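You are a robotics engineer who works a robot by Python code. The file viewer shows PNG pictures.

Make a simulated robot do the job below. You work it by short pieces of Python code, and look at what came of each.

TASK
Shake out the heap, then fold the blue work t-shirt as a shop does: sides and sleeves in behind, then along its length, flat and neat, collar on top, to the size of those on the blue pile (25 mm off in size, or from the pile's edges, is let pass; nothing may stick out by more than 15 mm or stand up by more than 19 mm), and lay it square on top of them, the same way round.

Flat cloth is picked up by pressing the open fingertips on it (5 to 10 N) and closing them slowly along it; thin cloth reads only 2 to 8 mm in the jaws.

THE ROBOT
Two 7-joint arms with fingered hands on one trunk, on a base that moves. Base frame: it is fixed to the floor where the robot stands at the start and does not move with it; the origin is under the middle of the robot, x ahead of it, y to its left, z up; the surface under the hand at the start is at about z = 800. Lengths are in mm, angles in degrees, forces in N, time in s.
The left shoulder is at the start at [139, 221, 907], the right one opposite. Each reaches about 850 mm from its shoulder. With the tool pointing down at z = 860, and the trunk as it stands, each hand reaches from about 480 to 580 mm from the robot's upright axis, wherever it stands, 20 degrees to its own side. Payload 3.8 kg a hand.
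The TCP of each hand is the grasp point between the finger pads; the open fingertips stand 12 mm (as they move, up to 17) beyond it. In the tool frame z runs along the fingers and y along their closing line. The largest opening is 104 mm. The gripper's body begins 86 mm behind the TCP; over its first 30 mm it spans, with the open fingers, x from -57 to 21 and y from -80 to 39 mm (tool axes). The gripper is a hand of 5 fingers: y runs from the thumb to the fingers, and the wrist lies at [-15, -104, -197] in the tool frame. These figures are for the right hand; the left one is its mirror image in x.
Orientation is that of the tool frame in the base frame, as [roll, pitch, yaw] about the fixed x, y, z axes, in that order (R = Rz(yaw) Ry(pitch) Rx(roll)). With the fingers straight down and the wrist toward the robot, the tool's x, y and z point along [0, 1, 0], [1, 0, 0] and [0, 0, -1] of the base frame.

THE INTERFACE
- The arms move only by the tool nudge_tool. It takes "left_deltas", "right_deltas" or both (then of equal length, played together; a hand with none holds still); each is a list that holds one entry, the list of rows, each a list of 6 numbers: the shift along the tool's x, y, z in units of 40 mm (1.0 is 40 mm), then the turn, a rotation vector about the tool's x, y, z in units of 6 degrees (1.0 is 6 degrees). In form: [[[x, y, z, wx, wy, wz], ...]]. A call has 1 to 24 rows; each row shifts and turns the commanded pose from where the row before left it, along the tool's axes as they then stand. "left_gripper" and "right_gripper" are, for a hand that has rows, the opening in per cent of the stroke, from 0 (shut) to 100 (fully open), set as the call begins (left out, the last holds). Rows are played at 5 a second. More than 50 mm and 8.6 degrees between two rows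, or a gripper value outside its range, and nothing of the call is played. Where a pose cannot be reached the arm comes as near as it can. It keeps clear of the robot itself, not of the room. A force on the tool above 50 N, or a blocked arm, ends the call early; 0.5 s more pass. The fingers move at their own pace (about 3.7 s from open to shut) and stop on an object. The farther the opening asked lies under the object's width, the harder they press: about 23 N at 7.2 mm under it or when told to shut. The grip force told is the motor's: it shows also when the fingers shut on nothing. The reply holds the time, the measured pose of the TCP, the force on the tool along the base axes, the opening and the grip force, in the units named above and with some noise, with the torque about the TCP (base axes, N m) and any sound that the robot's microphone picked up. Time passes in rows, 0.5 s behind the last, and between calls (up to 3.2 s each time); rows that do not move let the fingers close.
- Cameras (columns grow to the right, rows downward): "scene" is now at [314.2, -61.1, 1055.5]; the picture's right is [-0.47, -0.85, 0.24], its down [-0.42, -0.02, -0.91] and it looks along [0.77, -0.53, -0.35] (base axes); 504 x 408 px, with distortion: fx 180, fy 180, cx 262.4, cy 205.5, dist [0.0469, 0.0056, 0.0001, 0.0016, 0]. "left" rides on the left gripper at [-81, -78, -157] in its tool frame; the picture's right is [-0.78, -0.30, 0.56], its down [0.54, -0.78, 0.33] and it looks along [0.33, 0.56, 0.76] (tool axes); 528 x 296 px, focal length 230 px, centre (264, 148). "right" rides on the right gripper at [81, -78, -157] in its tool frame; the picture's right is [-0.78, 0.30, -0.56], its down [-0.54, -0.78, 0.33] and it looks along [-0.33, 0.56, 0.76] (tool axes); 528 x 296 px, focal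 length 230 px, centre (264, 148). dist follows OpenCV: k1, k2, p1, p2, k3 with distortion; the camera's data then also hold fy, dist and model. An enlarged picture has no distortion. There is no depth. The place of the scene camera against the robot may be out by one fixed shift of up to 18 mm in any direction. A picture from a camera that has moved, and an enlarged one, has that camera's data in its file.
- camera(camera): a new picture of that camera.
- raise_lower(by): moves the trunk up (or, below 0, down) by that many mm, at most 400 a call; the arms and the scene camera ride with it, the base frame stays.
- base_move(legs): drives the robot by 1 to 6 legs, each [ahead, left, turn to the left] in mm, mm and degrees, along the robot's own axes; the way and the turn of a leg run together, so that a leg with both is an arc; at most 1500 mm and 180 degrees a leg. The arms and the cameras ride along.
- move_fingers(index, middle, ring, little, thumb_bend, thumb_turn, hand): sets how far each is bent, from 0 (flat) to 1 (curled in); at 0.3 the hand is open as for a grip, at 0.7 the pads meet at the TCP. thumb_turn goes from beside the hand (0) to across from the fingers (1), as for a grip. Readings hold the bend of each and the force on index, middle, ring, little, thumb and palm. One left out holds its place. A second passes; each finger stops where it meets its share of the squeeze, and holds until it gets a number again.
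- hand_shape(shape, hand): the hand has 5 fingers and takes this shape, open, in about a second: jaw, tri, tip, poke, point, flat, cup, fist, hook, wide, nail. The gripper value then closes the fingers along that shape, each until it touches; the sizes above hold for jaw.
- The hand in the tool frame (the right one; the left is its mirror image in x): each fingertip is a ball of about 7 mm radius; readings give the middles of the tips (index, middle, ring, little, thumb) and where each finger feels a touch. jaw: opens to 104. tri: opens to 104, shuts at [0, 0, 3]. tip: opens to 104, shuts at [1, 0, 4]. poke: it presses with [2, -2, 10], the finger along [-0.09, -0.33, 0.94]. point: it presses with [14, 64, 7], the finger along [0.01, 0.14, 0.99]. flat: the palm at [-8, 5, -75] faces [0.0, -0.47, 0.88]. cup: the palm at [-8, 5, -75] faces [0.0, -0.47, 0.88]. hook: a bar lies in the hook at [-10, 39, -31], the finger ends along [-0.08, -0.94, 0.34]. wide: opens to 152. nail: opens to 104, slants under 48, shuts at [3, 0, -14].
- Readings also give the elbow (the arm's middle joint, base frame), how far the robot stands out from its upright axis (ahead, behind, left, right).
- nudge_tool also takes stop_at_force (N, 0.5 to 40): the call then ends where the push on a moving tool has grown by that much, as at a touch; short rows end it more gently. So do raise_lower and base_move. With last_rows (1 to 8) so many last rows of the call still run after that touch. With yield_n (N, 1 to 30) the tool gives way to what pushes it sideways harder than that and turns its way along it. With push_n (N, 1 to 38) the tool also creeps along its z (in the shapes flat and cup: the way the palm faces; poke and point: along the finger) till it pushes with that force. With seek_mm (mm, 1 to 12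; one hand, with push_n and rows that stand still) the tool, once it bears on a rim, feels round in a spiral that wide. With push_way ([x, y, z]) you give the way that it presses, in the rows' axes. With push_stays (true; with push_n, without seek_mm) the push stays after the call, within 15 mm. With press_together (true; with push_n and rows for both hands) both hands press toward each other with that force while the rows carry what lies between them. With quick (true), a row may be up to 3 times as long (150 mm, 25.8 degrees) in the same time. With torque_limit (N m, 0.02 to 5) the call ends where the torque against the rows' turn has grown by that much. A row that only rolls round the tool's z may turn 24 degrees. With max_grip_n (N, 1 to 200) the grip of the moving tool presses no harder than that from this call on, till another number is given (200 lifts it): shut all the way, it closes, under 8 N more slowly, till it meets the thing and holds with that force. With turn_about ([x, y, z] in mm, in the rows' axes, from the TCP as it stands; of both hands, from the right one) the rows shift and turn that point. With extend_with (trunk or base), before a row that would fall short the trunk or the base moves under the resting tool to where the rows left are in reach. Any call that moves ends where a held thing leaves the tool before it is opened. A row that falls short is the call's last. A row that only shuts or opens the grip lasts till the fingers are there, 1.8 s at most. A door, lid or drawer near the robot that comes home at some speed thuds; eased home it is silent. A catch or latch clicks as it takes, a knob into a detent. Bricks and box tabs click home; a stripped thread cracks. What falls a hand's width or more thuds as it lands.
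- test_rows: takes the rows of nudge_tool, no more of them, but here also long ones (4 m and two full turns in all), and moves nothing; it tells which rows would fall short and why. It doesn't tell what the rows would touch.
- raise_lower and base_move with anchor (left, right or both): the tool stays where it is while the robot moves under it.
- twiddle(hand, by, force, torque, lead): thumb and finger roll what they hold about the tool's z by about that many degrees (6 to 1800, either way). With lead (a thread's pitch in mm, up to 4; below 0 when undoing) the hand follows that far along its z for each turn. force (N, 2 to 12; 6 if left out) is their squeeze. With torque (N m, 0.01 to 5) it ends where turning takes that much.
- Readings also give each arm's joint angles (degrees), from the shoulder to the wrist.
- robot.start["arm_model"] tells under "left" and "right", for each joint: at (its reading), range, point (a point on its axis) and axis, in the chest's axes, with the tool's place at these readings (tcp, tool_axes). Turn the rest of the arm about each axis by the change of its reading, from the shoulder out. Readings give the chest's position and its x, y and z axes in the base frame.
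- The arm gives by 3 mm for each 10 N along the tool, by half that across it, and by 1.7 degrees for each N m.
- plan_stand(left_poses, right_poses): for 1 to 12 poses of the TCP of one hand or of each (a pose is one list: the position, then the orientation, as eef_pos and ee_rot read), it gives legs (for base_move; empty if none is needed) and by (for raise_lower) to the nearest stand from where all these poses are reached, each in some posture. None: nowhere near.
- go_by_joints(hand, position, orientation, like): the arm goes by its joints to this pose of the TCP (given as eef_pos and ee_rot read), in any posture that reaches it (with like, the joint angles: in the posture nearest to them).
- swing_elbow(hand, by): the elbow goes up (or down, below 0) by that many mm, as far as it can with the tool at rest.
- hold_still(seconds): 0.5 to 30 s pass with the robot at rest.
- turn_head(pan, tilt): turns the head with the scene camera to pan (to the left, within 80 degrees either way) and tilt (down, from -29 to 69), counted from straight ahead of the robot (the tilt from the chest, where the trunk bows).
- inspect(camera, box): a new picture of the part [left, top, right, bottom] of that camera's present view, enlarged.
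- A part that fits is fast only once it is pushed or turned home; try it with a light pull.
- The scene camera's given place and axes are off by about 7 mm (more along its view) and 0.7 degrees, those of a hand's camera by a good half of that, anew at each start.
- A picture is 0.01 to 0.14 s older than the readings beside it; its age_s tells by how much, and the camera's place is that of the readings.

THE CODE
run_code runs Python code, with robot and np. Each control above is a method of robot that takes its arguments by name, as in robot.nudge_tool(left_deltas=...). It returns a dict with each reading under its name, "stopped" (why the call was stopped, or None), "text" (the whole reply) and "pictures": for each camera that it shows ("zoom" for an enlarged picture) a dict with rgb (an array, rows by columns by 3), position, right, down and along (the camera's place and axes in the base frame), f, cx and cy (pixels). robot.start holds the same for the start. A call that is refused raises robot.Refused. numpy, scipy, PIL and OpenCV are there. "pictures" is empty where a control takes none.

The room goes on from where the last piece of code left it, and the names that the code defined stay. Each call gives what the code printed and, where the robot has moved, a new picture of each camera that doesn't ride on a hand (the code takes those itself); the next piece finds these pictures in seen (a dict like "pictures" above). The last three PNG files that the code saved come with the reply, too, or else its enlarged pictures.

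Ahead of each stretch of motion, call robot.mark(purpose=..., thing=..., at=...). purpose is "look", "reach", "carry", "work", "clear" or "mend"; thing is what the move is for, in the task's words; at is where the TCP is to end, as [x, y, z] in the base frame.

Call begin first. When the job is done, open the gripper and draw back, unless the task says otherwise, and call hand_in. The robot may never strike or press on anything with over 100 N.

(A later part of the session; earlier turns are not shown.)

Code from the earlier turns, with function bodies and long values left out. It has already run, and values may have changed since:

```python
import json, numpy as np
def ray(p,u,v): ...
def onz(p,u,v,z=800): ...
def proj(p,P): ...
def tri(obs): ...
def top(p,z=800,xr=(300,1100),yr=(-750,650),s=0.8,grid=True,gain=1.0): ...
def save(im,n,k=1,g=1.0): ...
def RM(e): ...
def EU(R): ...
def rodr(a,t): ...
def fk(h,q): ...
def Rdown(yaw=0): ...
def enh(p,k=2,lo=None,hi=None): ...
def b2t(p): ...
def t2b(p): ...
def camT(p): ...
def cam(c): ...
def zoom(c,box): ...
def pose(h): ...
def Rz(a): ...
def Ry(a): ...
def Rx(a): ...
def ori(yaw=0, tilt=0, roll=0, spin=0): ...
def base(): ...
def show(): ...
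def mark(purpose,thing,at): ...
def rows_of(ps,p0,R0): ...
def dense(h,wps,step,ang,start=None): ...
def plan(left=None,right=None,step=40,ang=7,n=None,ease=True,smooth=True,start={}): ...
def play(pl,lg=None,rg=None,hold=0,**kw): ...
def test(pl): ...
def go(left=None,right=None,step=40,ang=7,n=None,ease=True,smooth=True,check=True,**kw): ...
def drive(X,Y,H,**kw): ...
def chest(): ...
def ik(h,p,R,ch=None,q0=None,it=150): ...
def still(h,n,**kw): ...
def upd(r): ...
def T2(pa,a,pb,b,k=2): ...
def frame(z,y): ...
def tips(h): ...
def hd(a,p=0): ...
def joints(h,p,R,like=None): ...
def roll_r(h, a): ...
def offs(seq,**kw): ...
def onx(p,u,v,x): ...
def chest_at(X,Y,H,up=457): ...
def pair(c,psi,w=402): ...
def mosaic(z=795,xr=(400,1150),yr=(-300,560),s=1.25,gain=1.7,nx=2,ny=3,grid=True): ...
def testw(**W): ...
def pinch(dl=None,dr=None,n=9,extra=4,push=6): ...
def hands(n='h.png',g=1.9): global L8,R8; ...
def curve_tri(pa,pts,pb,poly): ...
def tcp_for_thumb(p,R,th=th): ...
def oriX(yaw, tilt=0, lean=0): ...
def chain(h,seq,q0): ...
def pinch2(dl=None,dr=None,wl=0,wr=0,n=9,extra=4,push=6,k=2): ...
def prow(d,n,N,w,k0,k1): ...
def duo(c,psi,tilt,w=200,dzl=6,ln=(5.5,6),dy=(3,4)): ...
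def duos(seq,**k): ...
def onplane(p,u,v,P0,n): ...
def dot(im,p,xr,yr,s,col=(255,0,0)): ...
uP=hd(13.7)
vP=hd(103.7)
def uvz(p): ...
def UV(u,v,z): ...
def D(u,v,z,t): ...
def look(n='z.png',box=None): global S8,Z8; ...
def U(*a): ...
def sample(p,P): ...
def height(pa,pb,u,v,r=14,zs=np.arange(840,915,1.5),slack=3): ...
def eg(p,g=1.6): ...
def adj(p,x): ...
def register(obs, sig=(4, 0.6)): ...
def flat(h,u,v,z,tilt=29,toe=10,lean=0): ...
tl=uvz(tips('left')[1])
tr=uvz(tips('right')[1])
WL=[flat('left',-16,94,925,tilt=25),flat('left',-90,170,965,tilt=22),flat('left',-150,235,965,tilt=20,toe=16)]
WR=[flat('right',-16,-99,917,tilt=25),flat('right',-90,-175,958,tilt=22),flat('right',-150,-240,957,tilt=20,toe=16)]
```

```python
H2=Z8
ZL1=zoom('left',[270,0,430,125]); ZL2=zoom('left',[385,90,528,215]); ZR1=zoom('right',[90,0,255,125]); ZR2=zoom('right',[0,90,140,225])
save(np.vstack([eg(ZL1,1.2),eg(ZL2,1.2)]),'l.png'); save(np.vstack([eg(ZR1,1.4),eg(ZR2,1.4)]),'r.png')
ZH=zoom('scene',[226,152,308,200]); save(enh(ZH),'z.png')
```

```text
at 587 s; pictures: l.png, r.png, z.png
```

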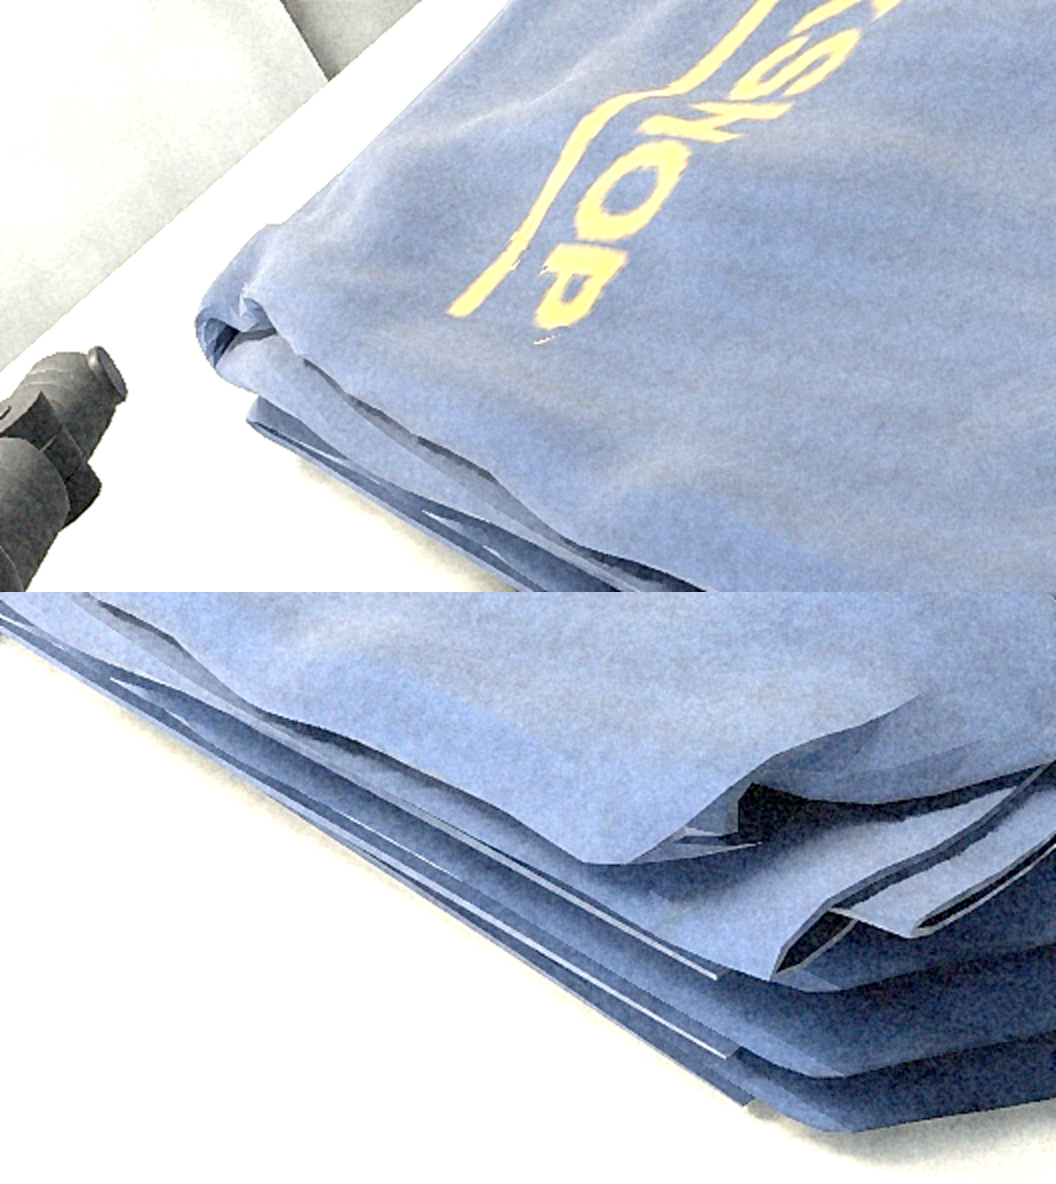

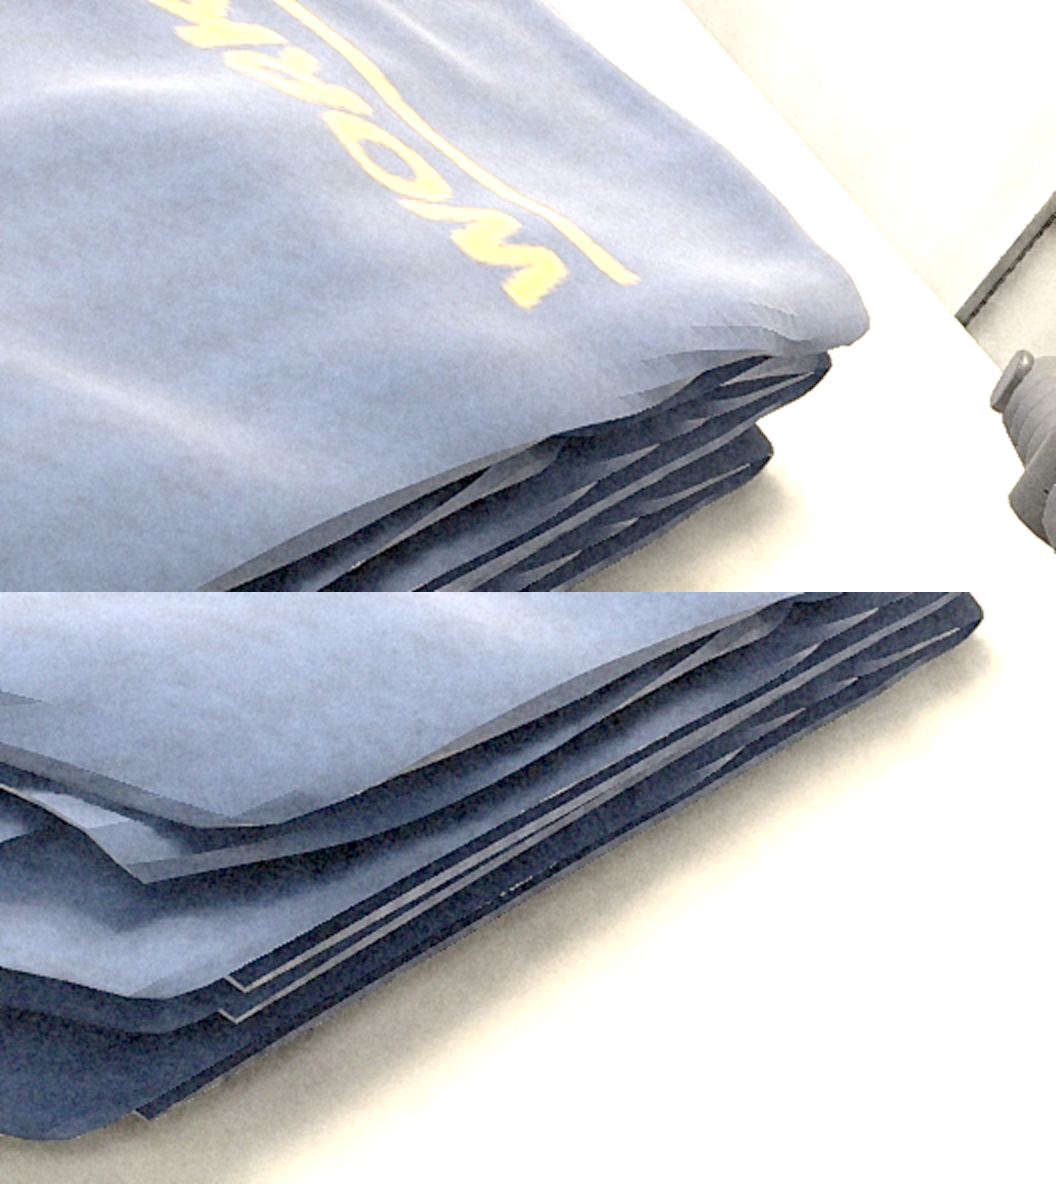

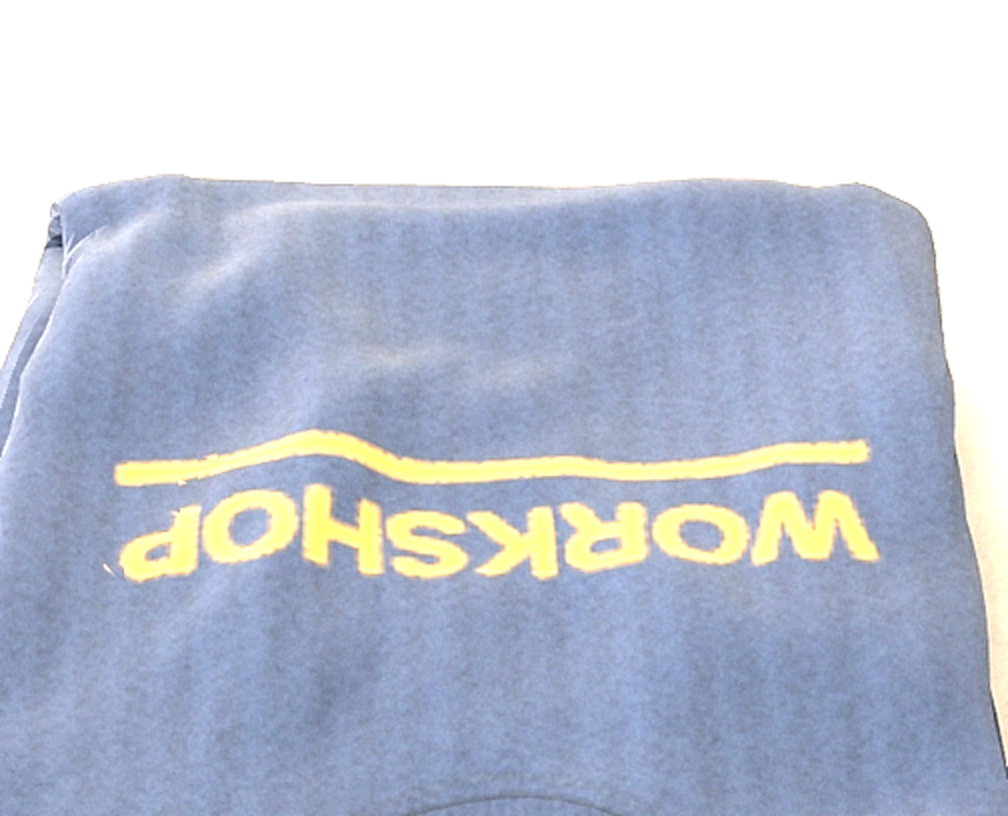

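```python
ZN=zoom('scene',[212,208,322,256]); save(eg(ZN,1.3),'z.png')
obs=[[(ZH,'H',(116,475)),(ZL1,'L',(455,316))],
     [(ZH,'H',(868,450)),(ZR1,'R',(631,283))],
     [(ZH,'H',(878,559)),(ZR1,'R',(526,307))],
     [(ZH,'H',(128,580)),(ZL1,'L',(548,330))],
     [(ZH,'H',(556,575)),(ZR1,'R',(190,46))],
     [(ZH,'H',(250,563)),(ZL1,'L',(665,205))],
     [(H2,'H',(146,545)),(ZL2,'L',(590,270))],
     [(H2,'H',(143,597)),(ZL2,'L',(770,387))],
     [(H2,'H',(166,615)),(ZL2,'L',(913,344))],
     [(H2,'H',(187,553)),(ZL2,'L',(755,188))],
     [(H2,'H',(800,596)),(ZR2,'R',(146,290))],
     [(H2,'H',(810,548)),(ZR2,'R',(235,232))],
     [(H2,'H',(820,622)),(ZR2,'R',(160,405))],
     [(ZH,'H',(925,220)),(ZR1,'R',(866,325))],
     [(ZH,'H',(52,212)),(ZL1,'L',(197,322))],
     [(ZH,'H',(170,176)),(ZL1,'L',(272,225))]]
names='barL barR Wcorner Pcorner Kcorner O shL hemL hemL2 pleat hemR shR pileNR FR FL bump'.split()
X,res=register(obs[:8]+obs[10:11]);print({k:v.round(1) for k,v in X.items()})
for n,o in zip(names,obs):
    P,e=tri([((p if c=='H' else adj(p,X[c])),a[0]/2,a[1]/2) for p,c,a in o]);print(n,uvz(P),np.round(e,1))
A_,B_=res[0][0],res[1][0]
d=B_-A_;n=np.cross(d,[0,0,1]);n/=np.linalg.norm(n)
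print([uvz(onplane(ZH,a/2,b/2,A_,n)).tolist() for a,b in [(116,475),(200,468),(260,452),(318,440),(365,455),(410,472),(490,470),(575,467),(650,474),(730,468),(790,453),(868,450)]])
for n,uv,z in [('colL',(291,656),864),('colR',(679,653),864),('pileCL',(311,712),833),('pileCR',(673,712),831),('bCL',(311,756),792),('bCR',(653,764),792),('Lmid',(190,340),872),('Rmid',(778,340),876)]: print(n,uvz(onz(H2,uv[0]/2,uv[1]/2,z)))
print([uvz(onz(ZH,a/2,b/2,874))[:2].tolist() for a,b in [(52,212),(100,188),(170,176),(350,184),(520,188),(700,179),(860,185),(925,220)]])
```

```text
{'L': array([-2. , -6.6, -5.2, -0.4,  0.3, -0.2]), 'R': array([ 3.9,  4.3,  1. ,  0.6, -0.1, -0.2])}
barL [-133.  100.  874.] [1. 1.]
barR [-130. -108.  888.] [0.2 0.2]
Wcorner [-170. -107.  887.] [0.3 0.3]
Pcorner [-166.   94.  871.] [1.7 1.7]
Kcorner [-173.  -22.  880.] [0.5 0.5]
O [-167.   60.  877.] [0.4 0.4]
shL [-294.  136.  872.] [0.8 0.8]
hemL [-315.  135.  864.] [0.8 0.8]
hemL2 [-324.  123.  867.] [0. 0.]
pleat [-301.  117.  876.] [0.5 0.5]
hemR [-310. -129.  868.] [0.1 0.1]
shR [-301. -132.  882.] [3.8 3.8]
pileNR [-315. -139.  857.] [0. 0.]
FR [ -18. -137.  877.] [0.6 0.6]
FL [-22. 132. 877.] [0.7 0.7]
bump [-17.  93. 884.] [4.1 4.1]
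[[-133.0, 100.0, 875.0], [-133.0, 76.0, 878.0], [-133.0, 59.0, 885.0], [-132.0, 43.0, 889.0], [-132.0, 30.0, 884.0], [-132.0, 18.0, 878.0], [-132.0, -4.0, 879.0], [-131.0, -28.0, 880.0], [-131.0, -49.0, 877.0], [-131.0, -71.0, 880.0], [-131.0, -86.0, 886.0], [-130.0, -108.0, 887.0]]
colL [-339.   72.  864.]
colR [-335.  -80.  864.]
pileCL [-348.   67.  833.]
pileCR [-344.  -81.  831.]
bCL [-350.   70.  792.]
bCR [-350.  -77.  792.]
Lmid [-183.  135.  872.]
Rmid [-180. -135.  876.]
[[-17.0, 134.0], [-5.0, 120.0], [1.0, 99.0], [-1.0, 41.0], [-2.0, -12.0], [4.0, -69.0], [2.0, -119.0], [-15.0, -138.0]]
at 587 s; pictures: z.png
```

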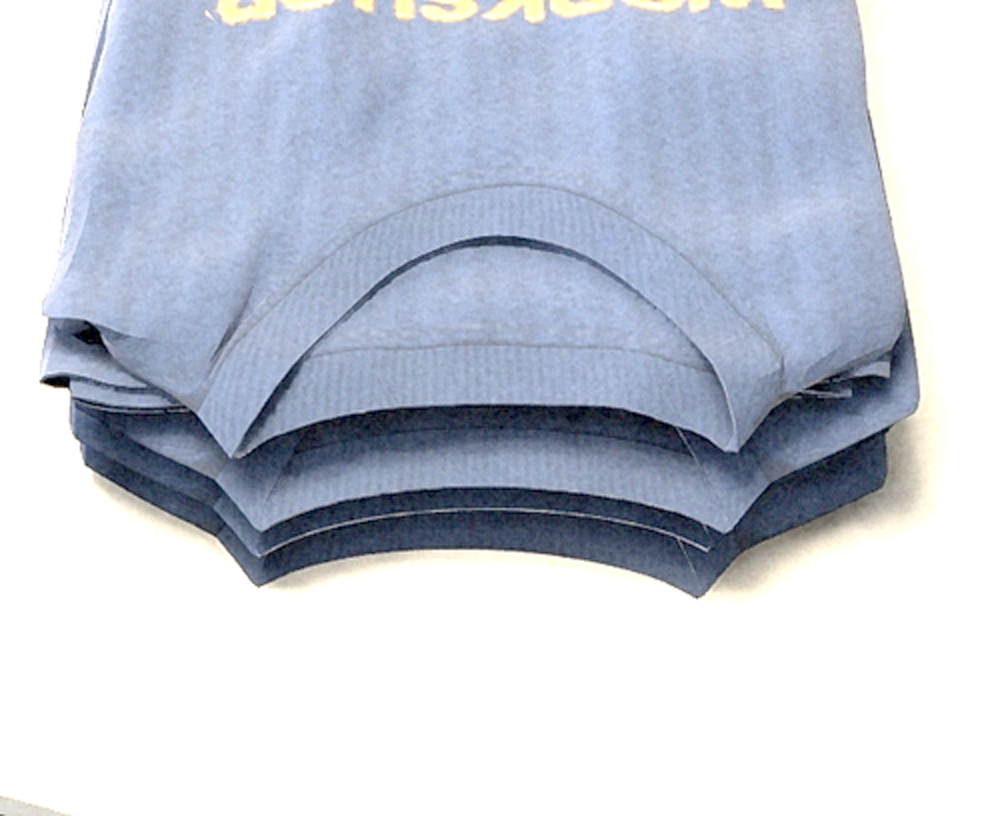

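```python
ZNL=zoom('scene',[214,214,250,250]); ZNR=zoom('scene',[286,214,322,250])
save(np.hstack([eg(ZNL,1.6),eg(ZNR,1.6)])[:, :],'z.png')
ZL3=zoom('left',[420,110,528,215]); ZR3=zoom('right',[0,120,100,225])
save(np.vstack([eg(ZL3,1.6),eg(ZR3,1.9)]),'h.png')
```

```text
at 587 s; pictures: h.png
```

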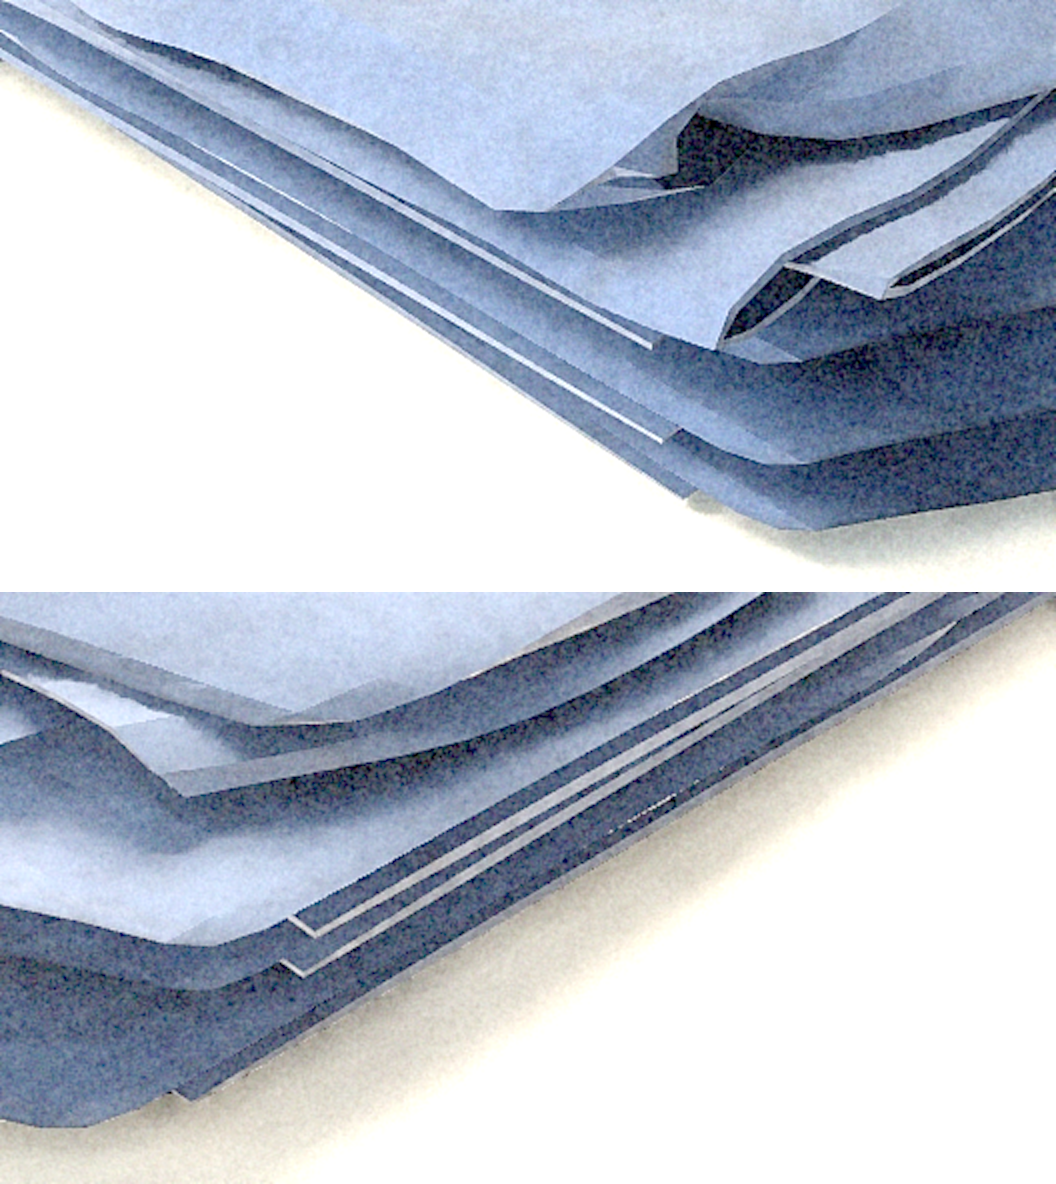

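```python
save(eg(ZNL,1.6),'z1.png'); save(eg(ZNR,1.6),'z2.png')
```

```text
at 587 s; pictures: z1.png, z2.png
```

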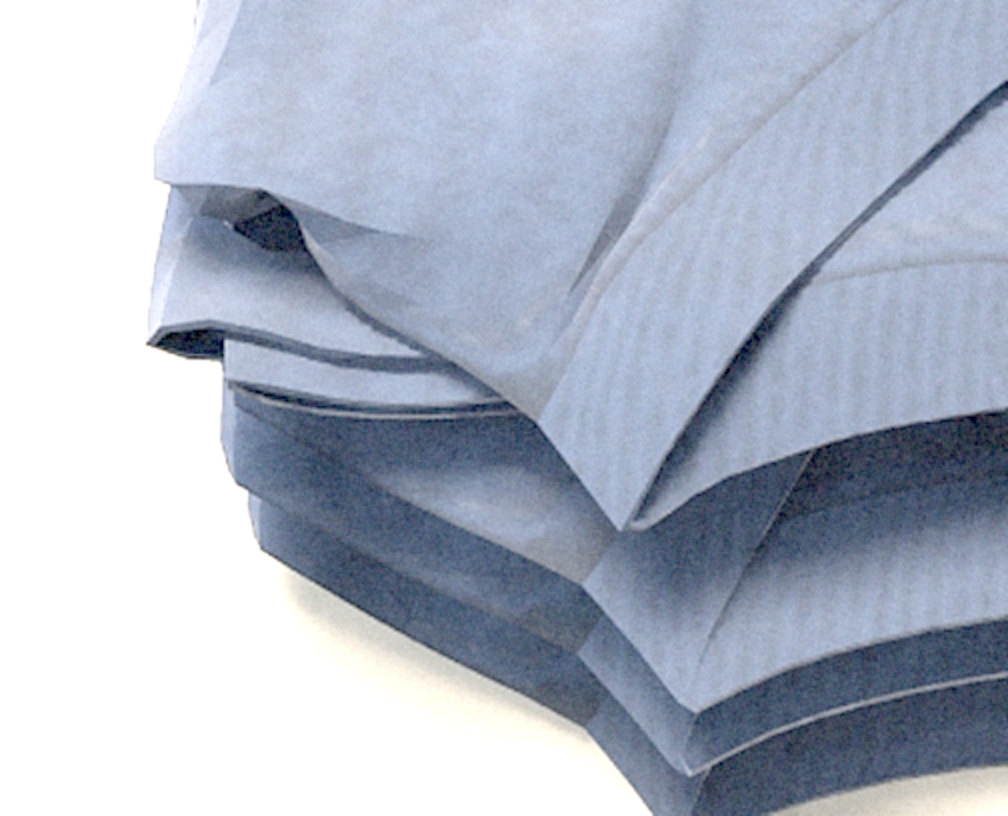

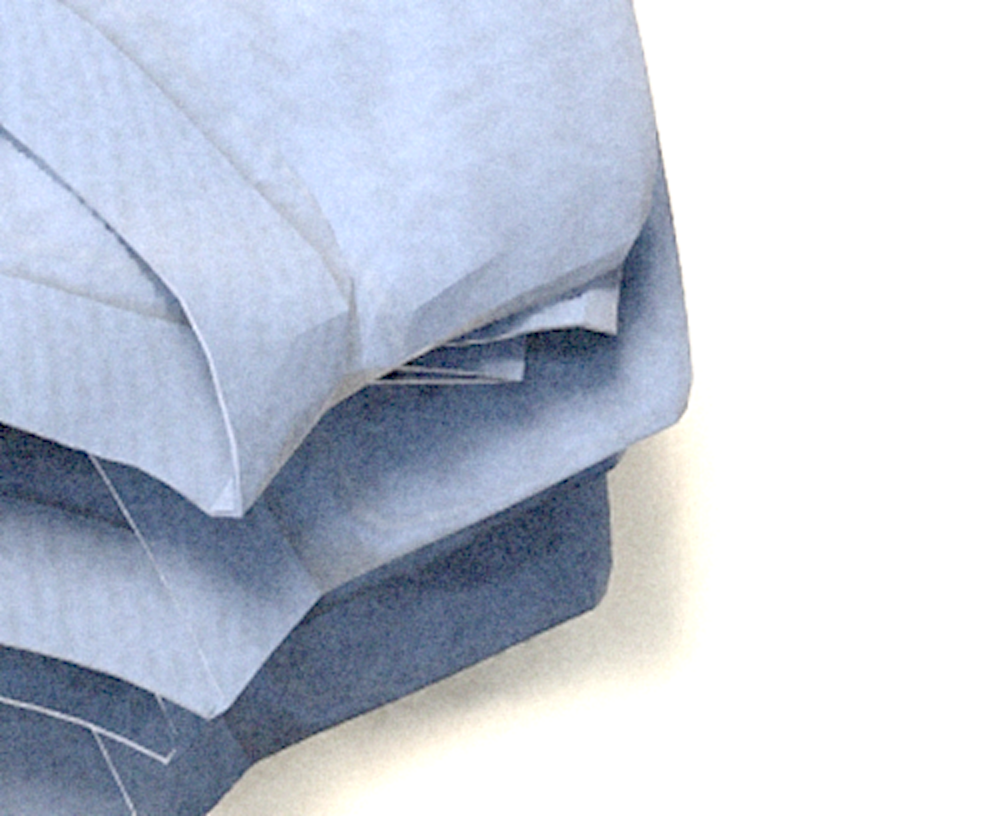

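```python
obs2={'pile1 L':[(ZNL,'H',(262,549)),(ZL3,'L',(816,530))],
'pile2 L':[(ZNL,'H',(237,484)),(ZL3,'L',(806,464))],
'hemL':[(ZNL,'H',(147,344)),(ZL3,'L',(719,348))],
'hemL2':[(ZNL,'H',(226,384)),(ZL3,'L',(883,298))],
'hemL3':[(ZNL,'H',(222,338)),(ZL3,'L',(786,264))],
'shL':[(ZNL,'H',(156,179)),(ZL3,'L',(550,209))],
'pleat':[(ZNL,'H',(268,190)),(ZL3,'L',(703,108))],
'hemR':[(ZNR,'H',(616,333)),(ZR3,'R',(186,204))],
'pile3 R':[(ZNR,'H',(680,420)),(ZR3,'R',(165,351))],
'pile1 R':[(ZNR,'H',(594,608)),(ZR3,'R',(38,535))],
'shR':[(ZNR,'H',(622,258)),(ZR3,'R',(255,134))]}
allobs=list(obs2.values())+obs[:6]
X,res=register(allobs);print({k:v.round(1) for k,v in X.items()})
for n,(P,e) in zip(list(obs2)+names[:6],res): print(n,uvz(P),np.round(e,1))
```

```text
{'L': array([-0.3, -6.3, -4.3, -0.3,  0.5, -0.4]), 'R': array([ 4.9,  6.1,  0.9,  0.6, -0.1, -0.1])}
pile1 L [-317.  130.  813.] [0. 0.]
pile2 L [-317.  130.  832.] [0. 0.]
hemL [-316.  135.  865.] [0.1 0.1]
hemL2 [-323.  124.  868.] [0.3 0.3]
hemL3 [-316.  125.  868.] [0.5 0.5]
shL [-299.  135.  877.] [0. 0.]
pleat [-303.  119.  882.] [0.5 0.5]
hemR [-310. -129.  870.] [0.1 0.1]
pile3 R [-318. -137.  861.] [0.1 0.1]
pile1 R [-325. -133.  823.] [0. 0.]
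shR [-304. -128.  878.] [0.2 0.2]
barL [-134.  100.  875.] [1. 1.]
barR [-133. -107.  890.] [0.1 0.1]
Wcorner [-172. -106.  889.] [0.4 0.4]
Pcorner [-167.   94.  872.] [1.8 1.8]
Kcorner [-174.  -22.  881.] [0.4 0.4]
O [-168.   60.  877.] [0.3 0.3]
at 587 s; pictures: none, as the robot has not moved
```

```python
mark('work','folded t-shirt, left shoulder',UV(-365,125,825))
WL=[flat('left',-230,150,935,tilt=18,toe=12),flat('left',-262,107,905,tilt=17),flat('left',-262,107,881,tilt=17)]
WR=[flat('right',-125,-150,935,tilt=24,toe=12),flat('right',-112,-100,903,tilt=27),flat('right',-112,-100,872,tilt=27)]
print(testw(left=WL+[flat('left',-282,109,877,tilt=17)],right=WR+WR[-1:]))
go(left=WL,right=WR,step=24)
still(['left','right'],5,push_n=7); show()
Za=zoom('scene',[205,195,275,252])
pl_,Rl_=pose('left');pr_,Rr_=pose('right')
go(left=[(pl_-uP*15+vP*1,Rl_)],right=[(pr_,Rr_)],n=7,ease=False,push_n=7); show()
Za2=zoom('scene',[205,195,275,252])
save(np.hstack([enh(Za,1),enh(Za2,1)]),'z2.png')
hands(); look(box=[185,125,350,275])
```

```text
every row is in reach
t=591.2 stop=None base=[ 243.8 -519.7   15. ] trunk=[-285.0, 171.0]
 l p=[ 547.6 -324.6  824.5] z=[ 0.3   0.01 -0.95] y=[0.95 0.06 0.3 ] F=[-0.7 -0.8  3.9] open=0.0 grip=0.1 ff=[0.0, 0.1, 0.1, 0.1, 0.0, 0.0] q=[-28, 24, -22, 137, -15, -48, 28]
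 r p=[ 755.9 -498.2  803.5] z=[ 0.42  0.18 -0.89] y=[0.81 0.36 0.46] F=[0.1 0.6 4.2] open=95.9 grip=0.0 ff=[0.0, 0.0, 0.1, 0.1, 0.0, 0.1] q=[-4, 13, -20, 110, -13, -35, 25]

t=593.4 stop=None base=[ 243.8 -519.7   15. ] trunk=[-285.0, 171.0]
 l p=[ 534.4 -326.6  822.9] z=[ 0.3   0.01 -0.95] y=[0.95 0.06 0.3 ] F=[3.9 0.3 6.7] open=0.0 grip=0.0 ff=[0.0, 0.0, 0.0, 0.1, 0.0, 0.0] q=[-31, 24, -21, 138, -17, -45, 29]
 r p=[ 755.7 -497.9  802.4] z=[ 0.42  0.19 -0.89] y=[0.81 0.36 0.46] F=[0.2 0.8 7. ] open=95.9 grip=0.0 ff=[0.1, 0.0, 0.0, 0.0, 0.0, 0.0] q=[-4, 13, -20, 109, -13, -35, 25]
at 593 s; pictures: scene, z2.png, h.png, z.png
```

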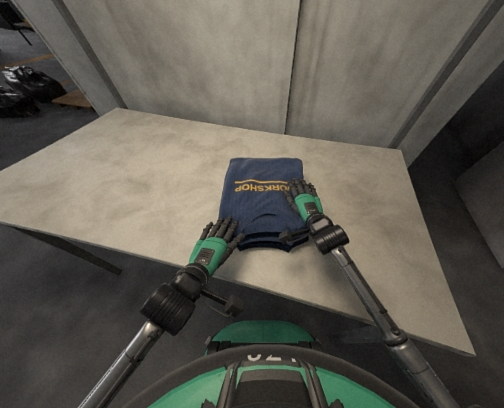

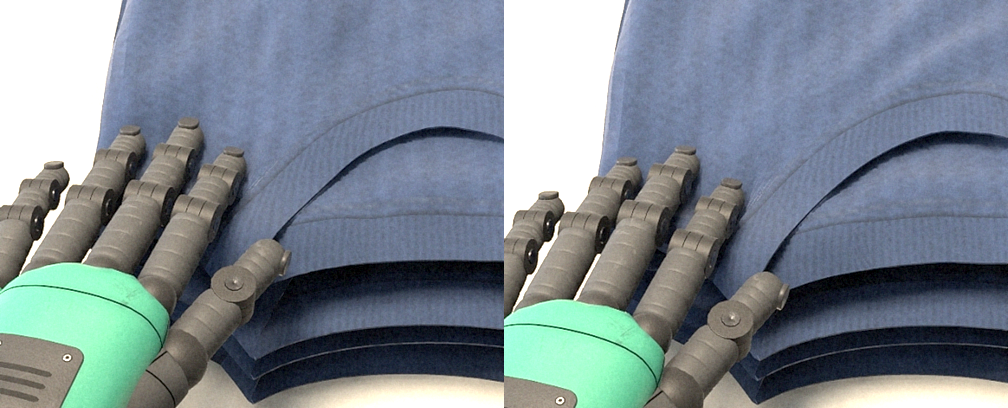

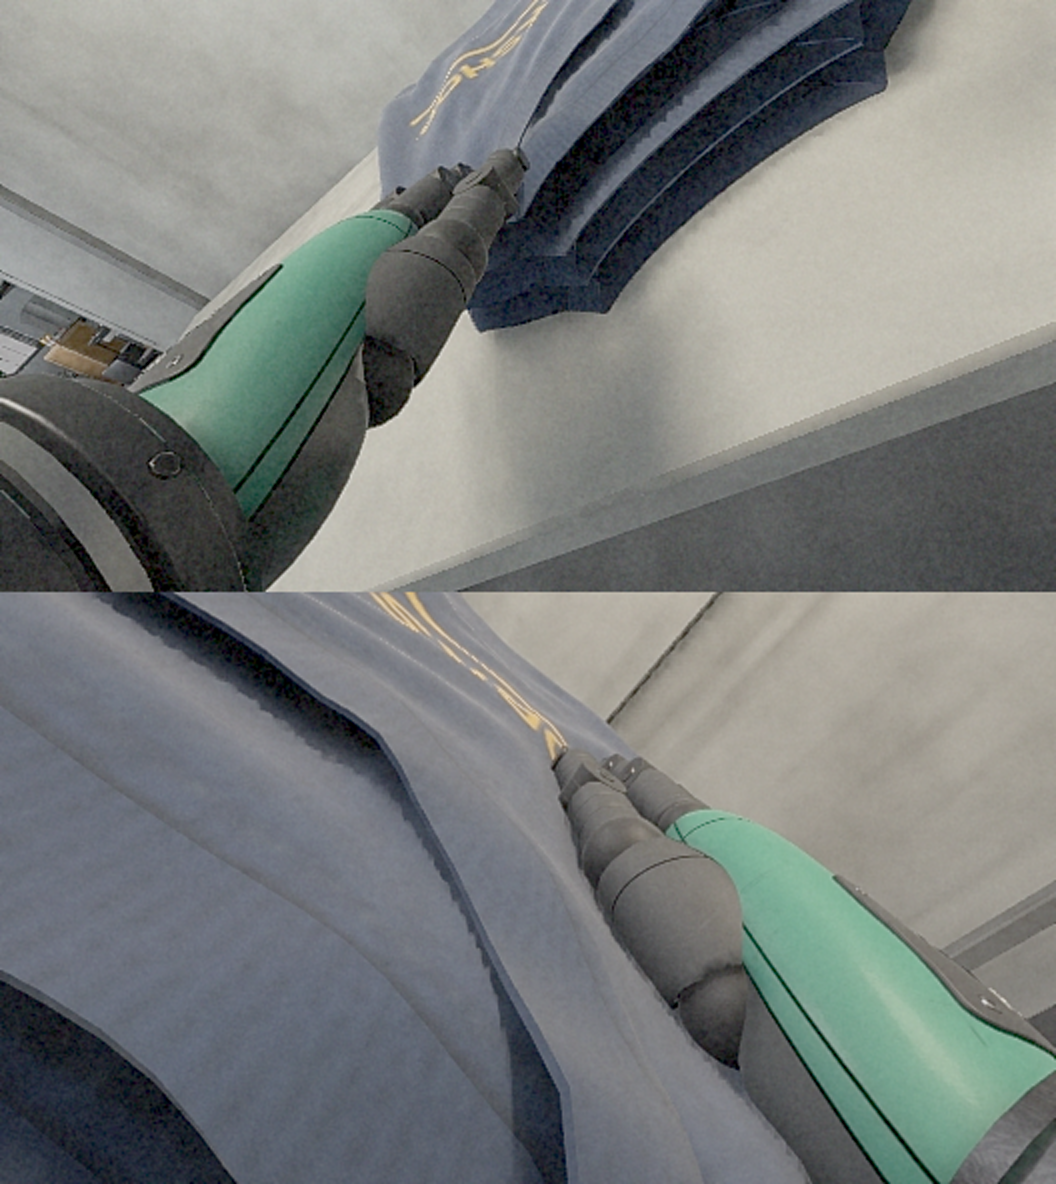

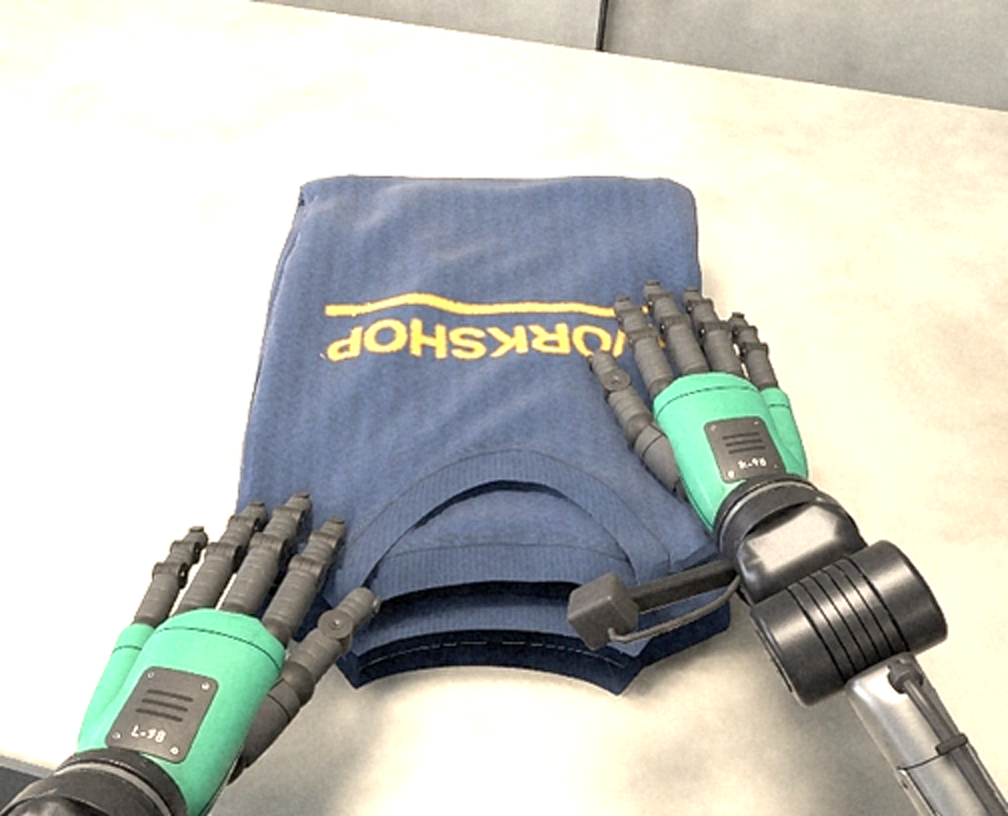

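```python
pl_,Rl_=pose('left');pr_,Rr_=pose('right')
go(left=[(pl_-uP*11+vP*1,Rl_)],right=[(pr_,Rr_)],n=5,ease=False,push_n=7); show()
Za3=zoom('scene',[205,195,275,252])
mark('clear','folded t-shirt on the blue pile',UV(-265,-250,900))
upd(robot.raise_lower(by=50))
WL=[flat('left',-175,232,965,tilt=20,toe=18)]
WR=[flat('right',-165,-238,957,tilt=20,toe=18)]
go(left=WL,right=WR,step=30); show()
hands(); look(box=[200,160,335,272])
```

```text
t=594.9 stop=None base=[ 243.8 -519.7   15. ] trunk=[-285.0, 171.0]
 l p=[ 523.1 -328.3  823.3] z=[ 0.3   0.01 -0.95] y=[0.95 0.06 0.3 ] F=[2.1 0.2 6.5] open=95.9 grip=0.0 ff=[0.1, 0.0, 0.1, 0.1, 0.0, 0.1] q=[-34, 24, -21, 139, -19, -44, 29]
 r p=[ 755.6 -498.1  802.3] z=[ 0.42  0.19 -0.89] y=[0.81 0.36 0.46] F=[0.3 0.4 7.1] open=95.9 grip=0.2 ff=[0.0, 0.0, 0.1, 0.0, 0.1, 0.0] q=[-4, 13, -20, 109, -13, -35, 25]

t=599.1 stop=None base=[ 243.8 -519.7   15. ] trunk=[-335.0, 121.0]
 l p=[ 605.7 -168.2  911.9] z=[ 0.34 -0.03 -0.94] y=[ 0.94 -0.06  0.34] F=[-0.2 -0.6  0.7] open=0.0 grip=0.0 ff=[0.1, 0.1, 0.1, 0.0, 0.0, 0.0] q=[-17, 47, -2, 123, 36, -37, 9]
 r p=[ 735.6 -658.7  904.3] z=[ 0.29  0.18 -0.94] y=[0.8  0.49 0.34] F=[-0.4  0.4 -0.4] open=0.0 grip=0.0 ff=[0.0, 0.1, 0.1, 0.0, 0.0, 0.0] q=[-20, 47, 0, 123, 33, -36, 12]
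at 599 s; pictures: scene, h.png, z.png
```

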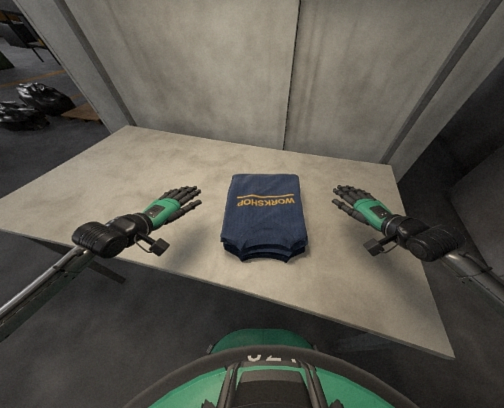

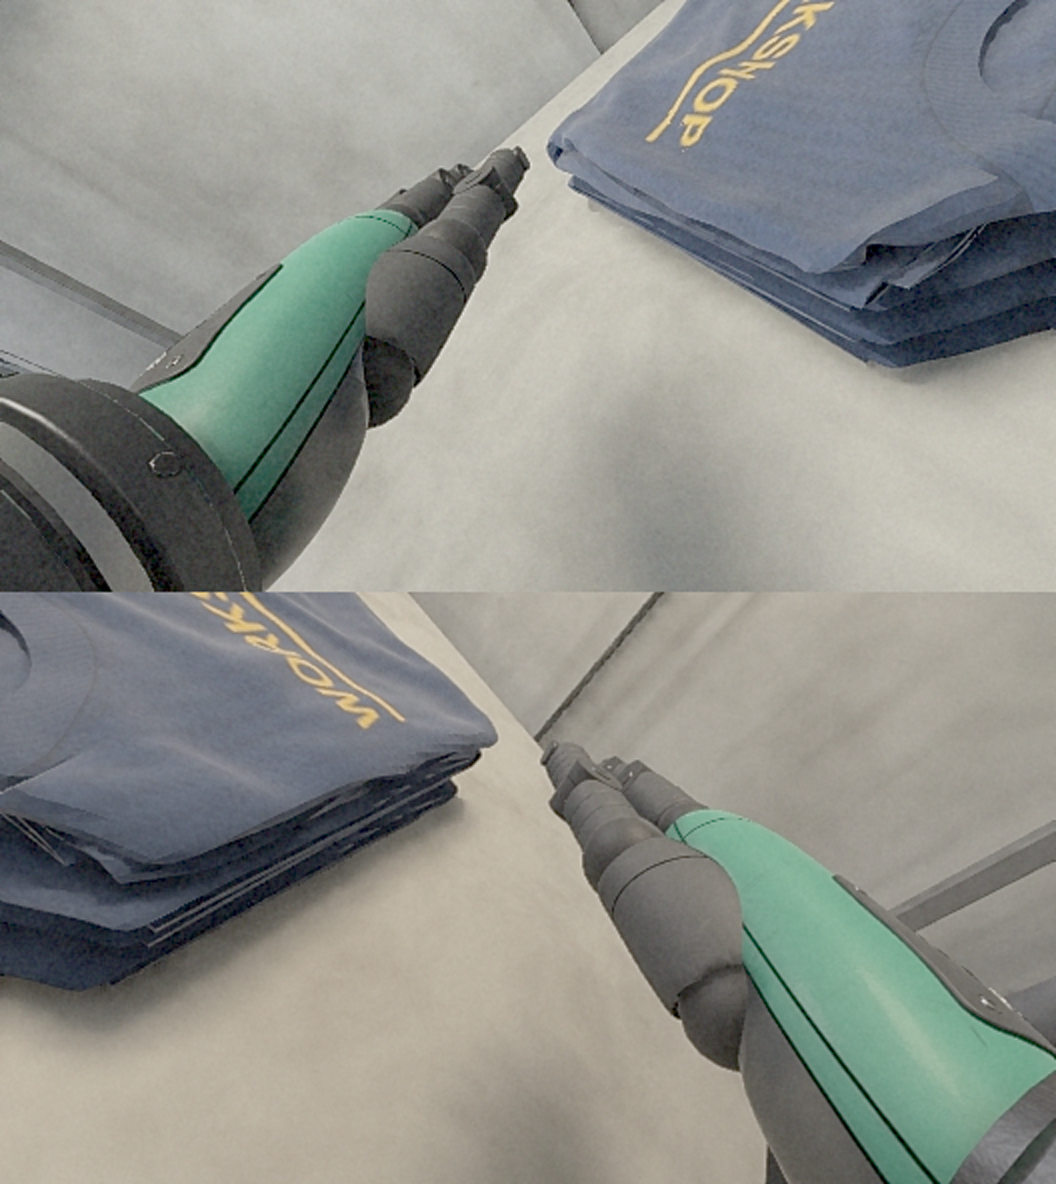

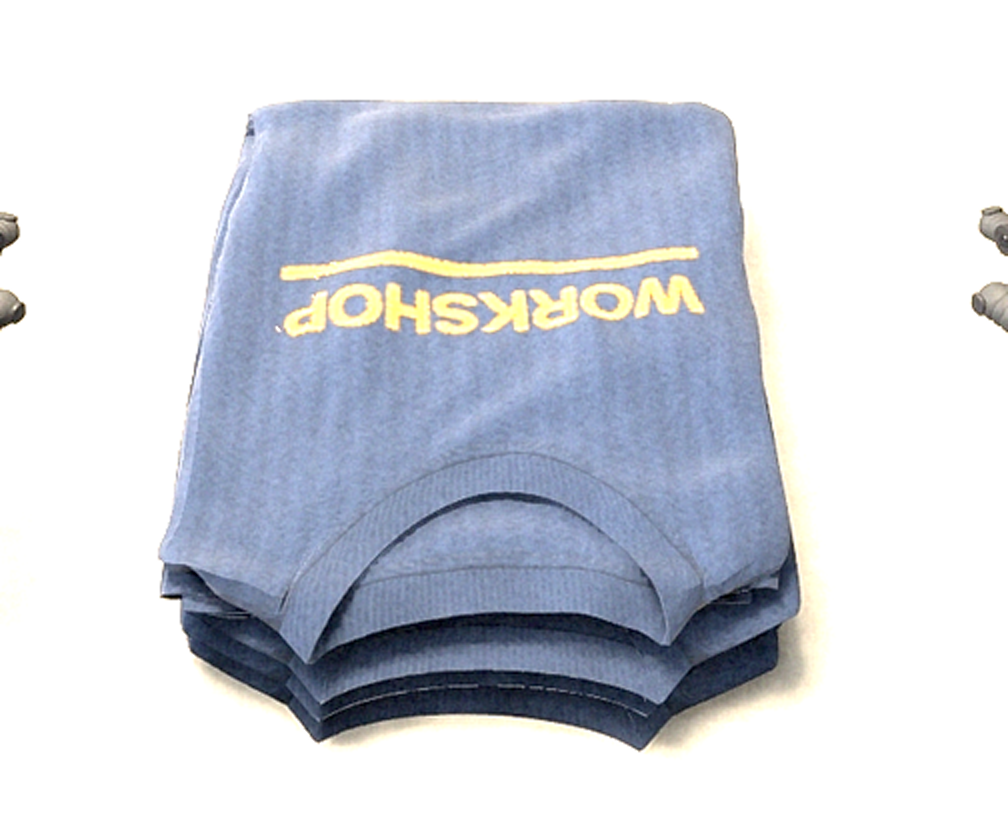

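```python
H3=Z8
ZNL=zoom('scene',[214,226,250,262]); ZNR=zoom('scene',[282,226,318,262])
ZL3=zoom('left',[390,85,520,190]); ZR3=zoom('right',[0,95,130,205])
save(eg(ZNL,1.6),'z1.png'); save(eg(ZNR,1.6),'z2.png'); save(np.vstack([eg(ZL3,1.6),eg(ZR3,1.9)]),'h.png')
```

```text
at 599 s; pictures: z1.png, z2.png, h.png
```

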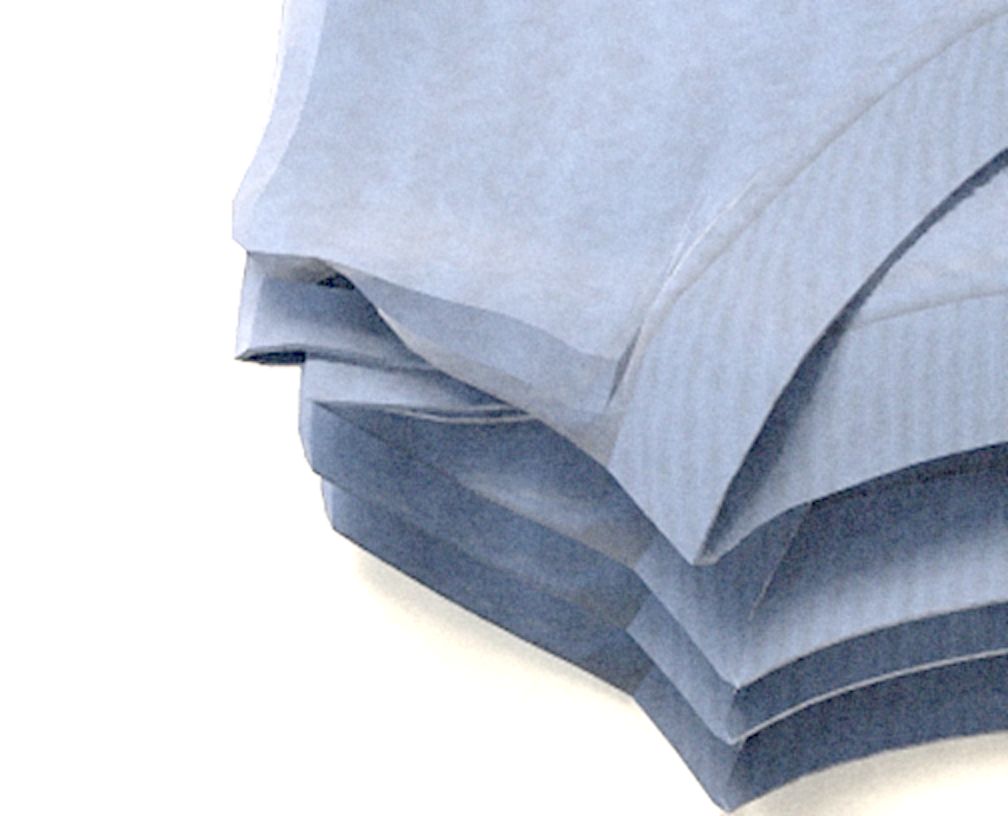

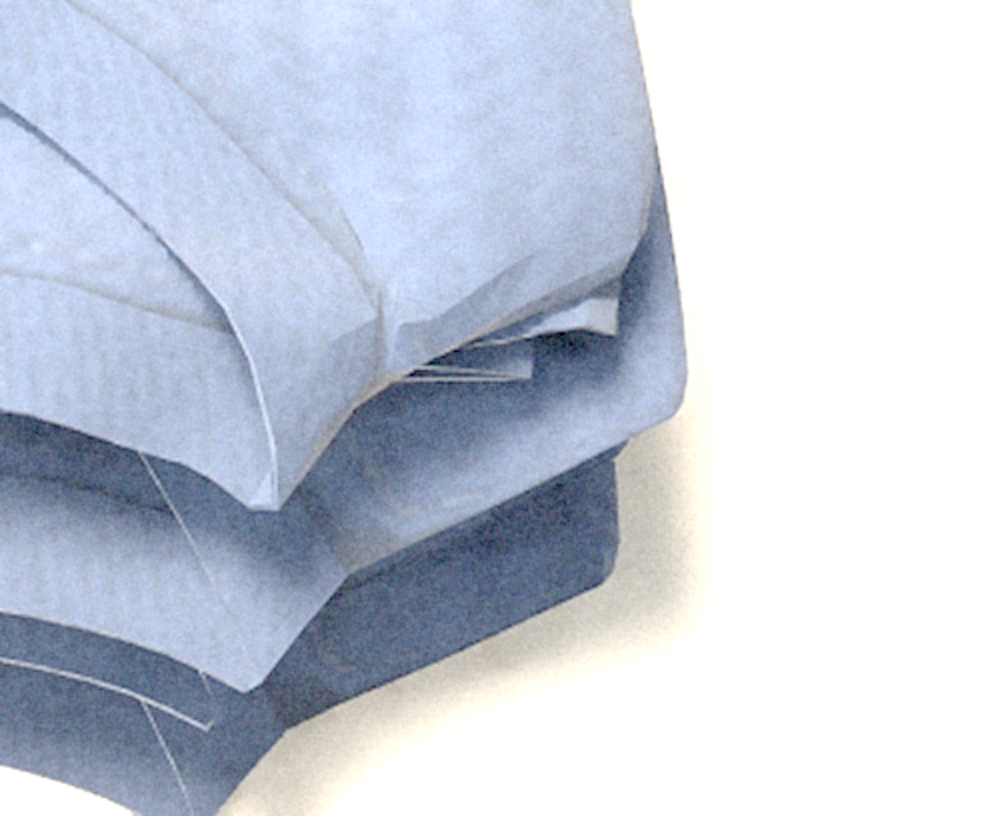

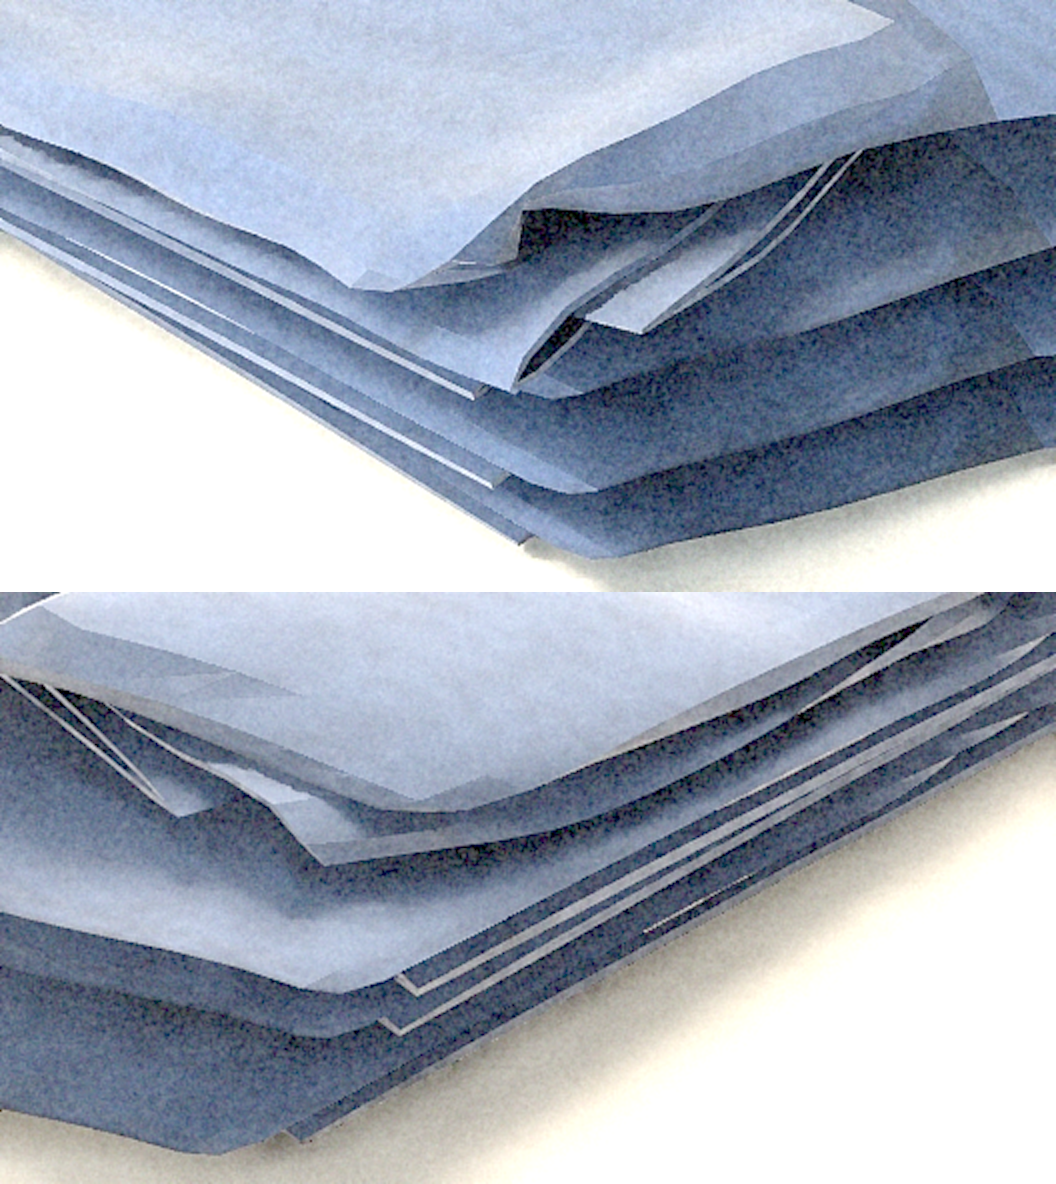

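```python
ZL1=zoom('left',[268,0,428,125]); ZR1=zoom('right',[95,0,260,125]); ZH=zoom('scene',[228,168,306,214])
save(np.vstack([eg(ZL1,1.2),eg(ZR1,1.4)]),'h.png'); save(enh(ZH),'z.png')
```

```text
at 599 s; pictures: h.png, z.png
```

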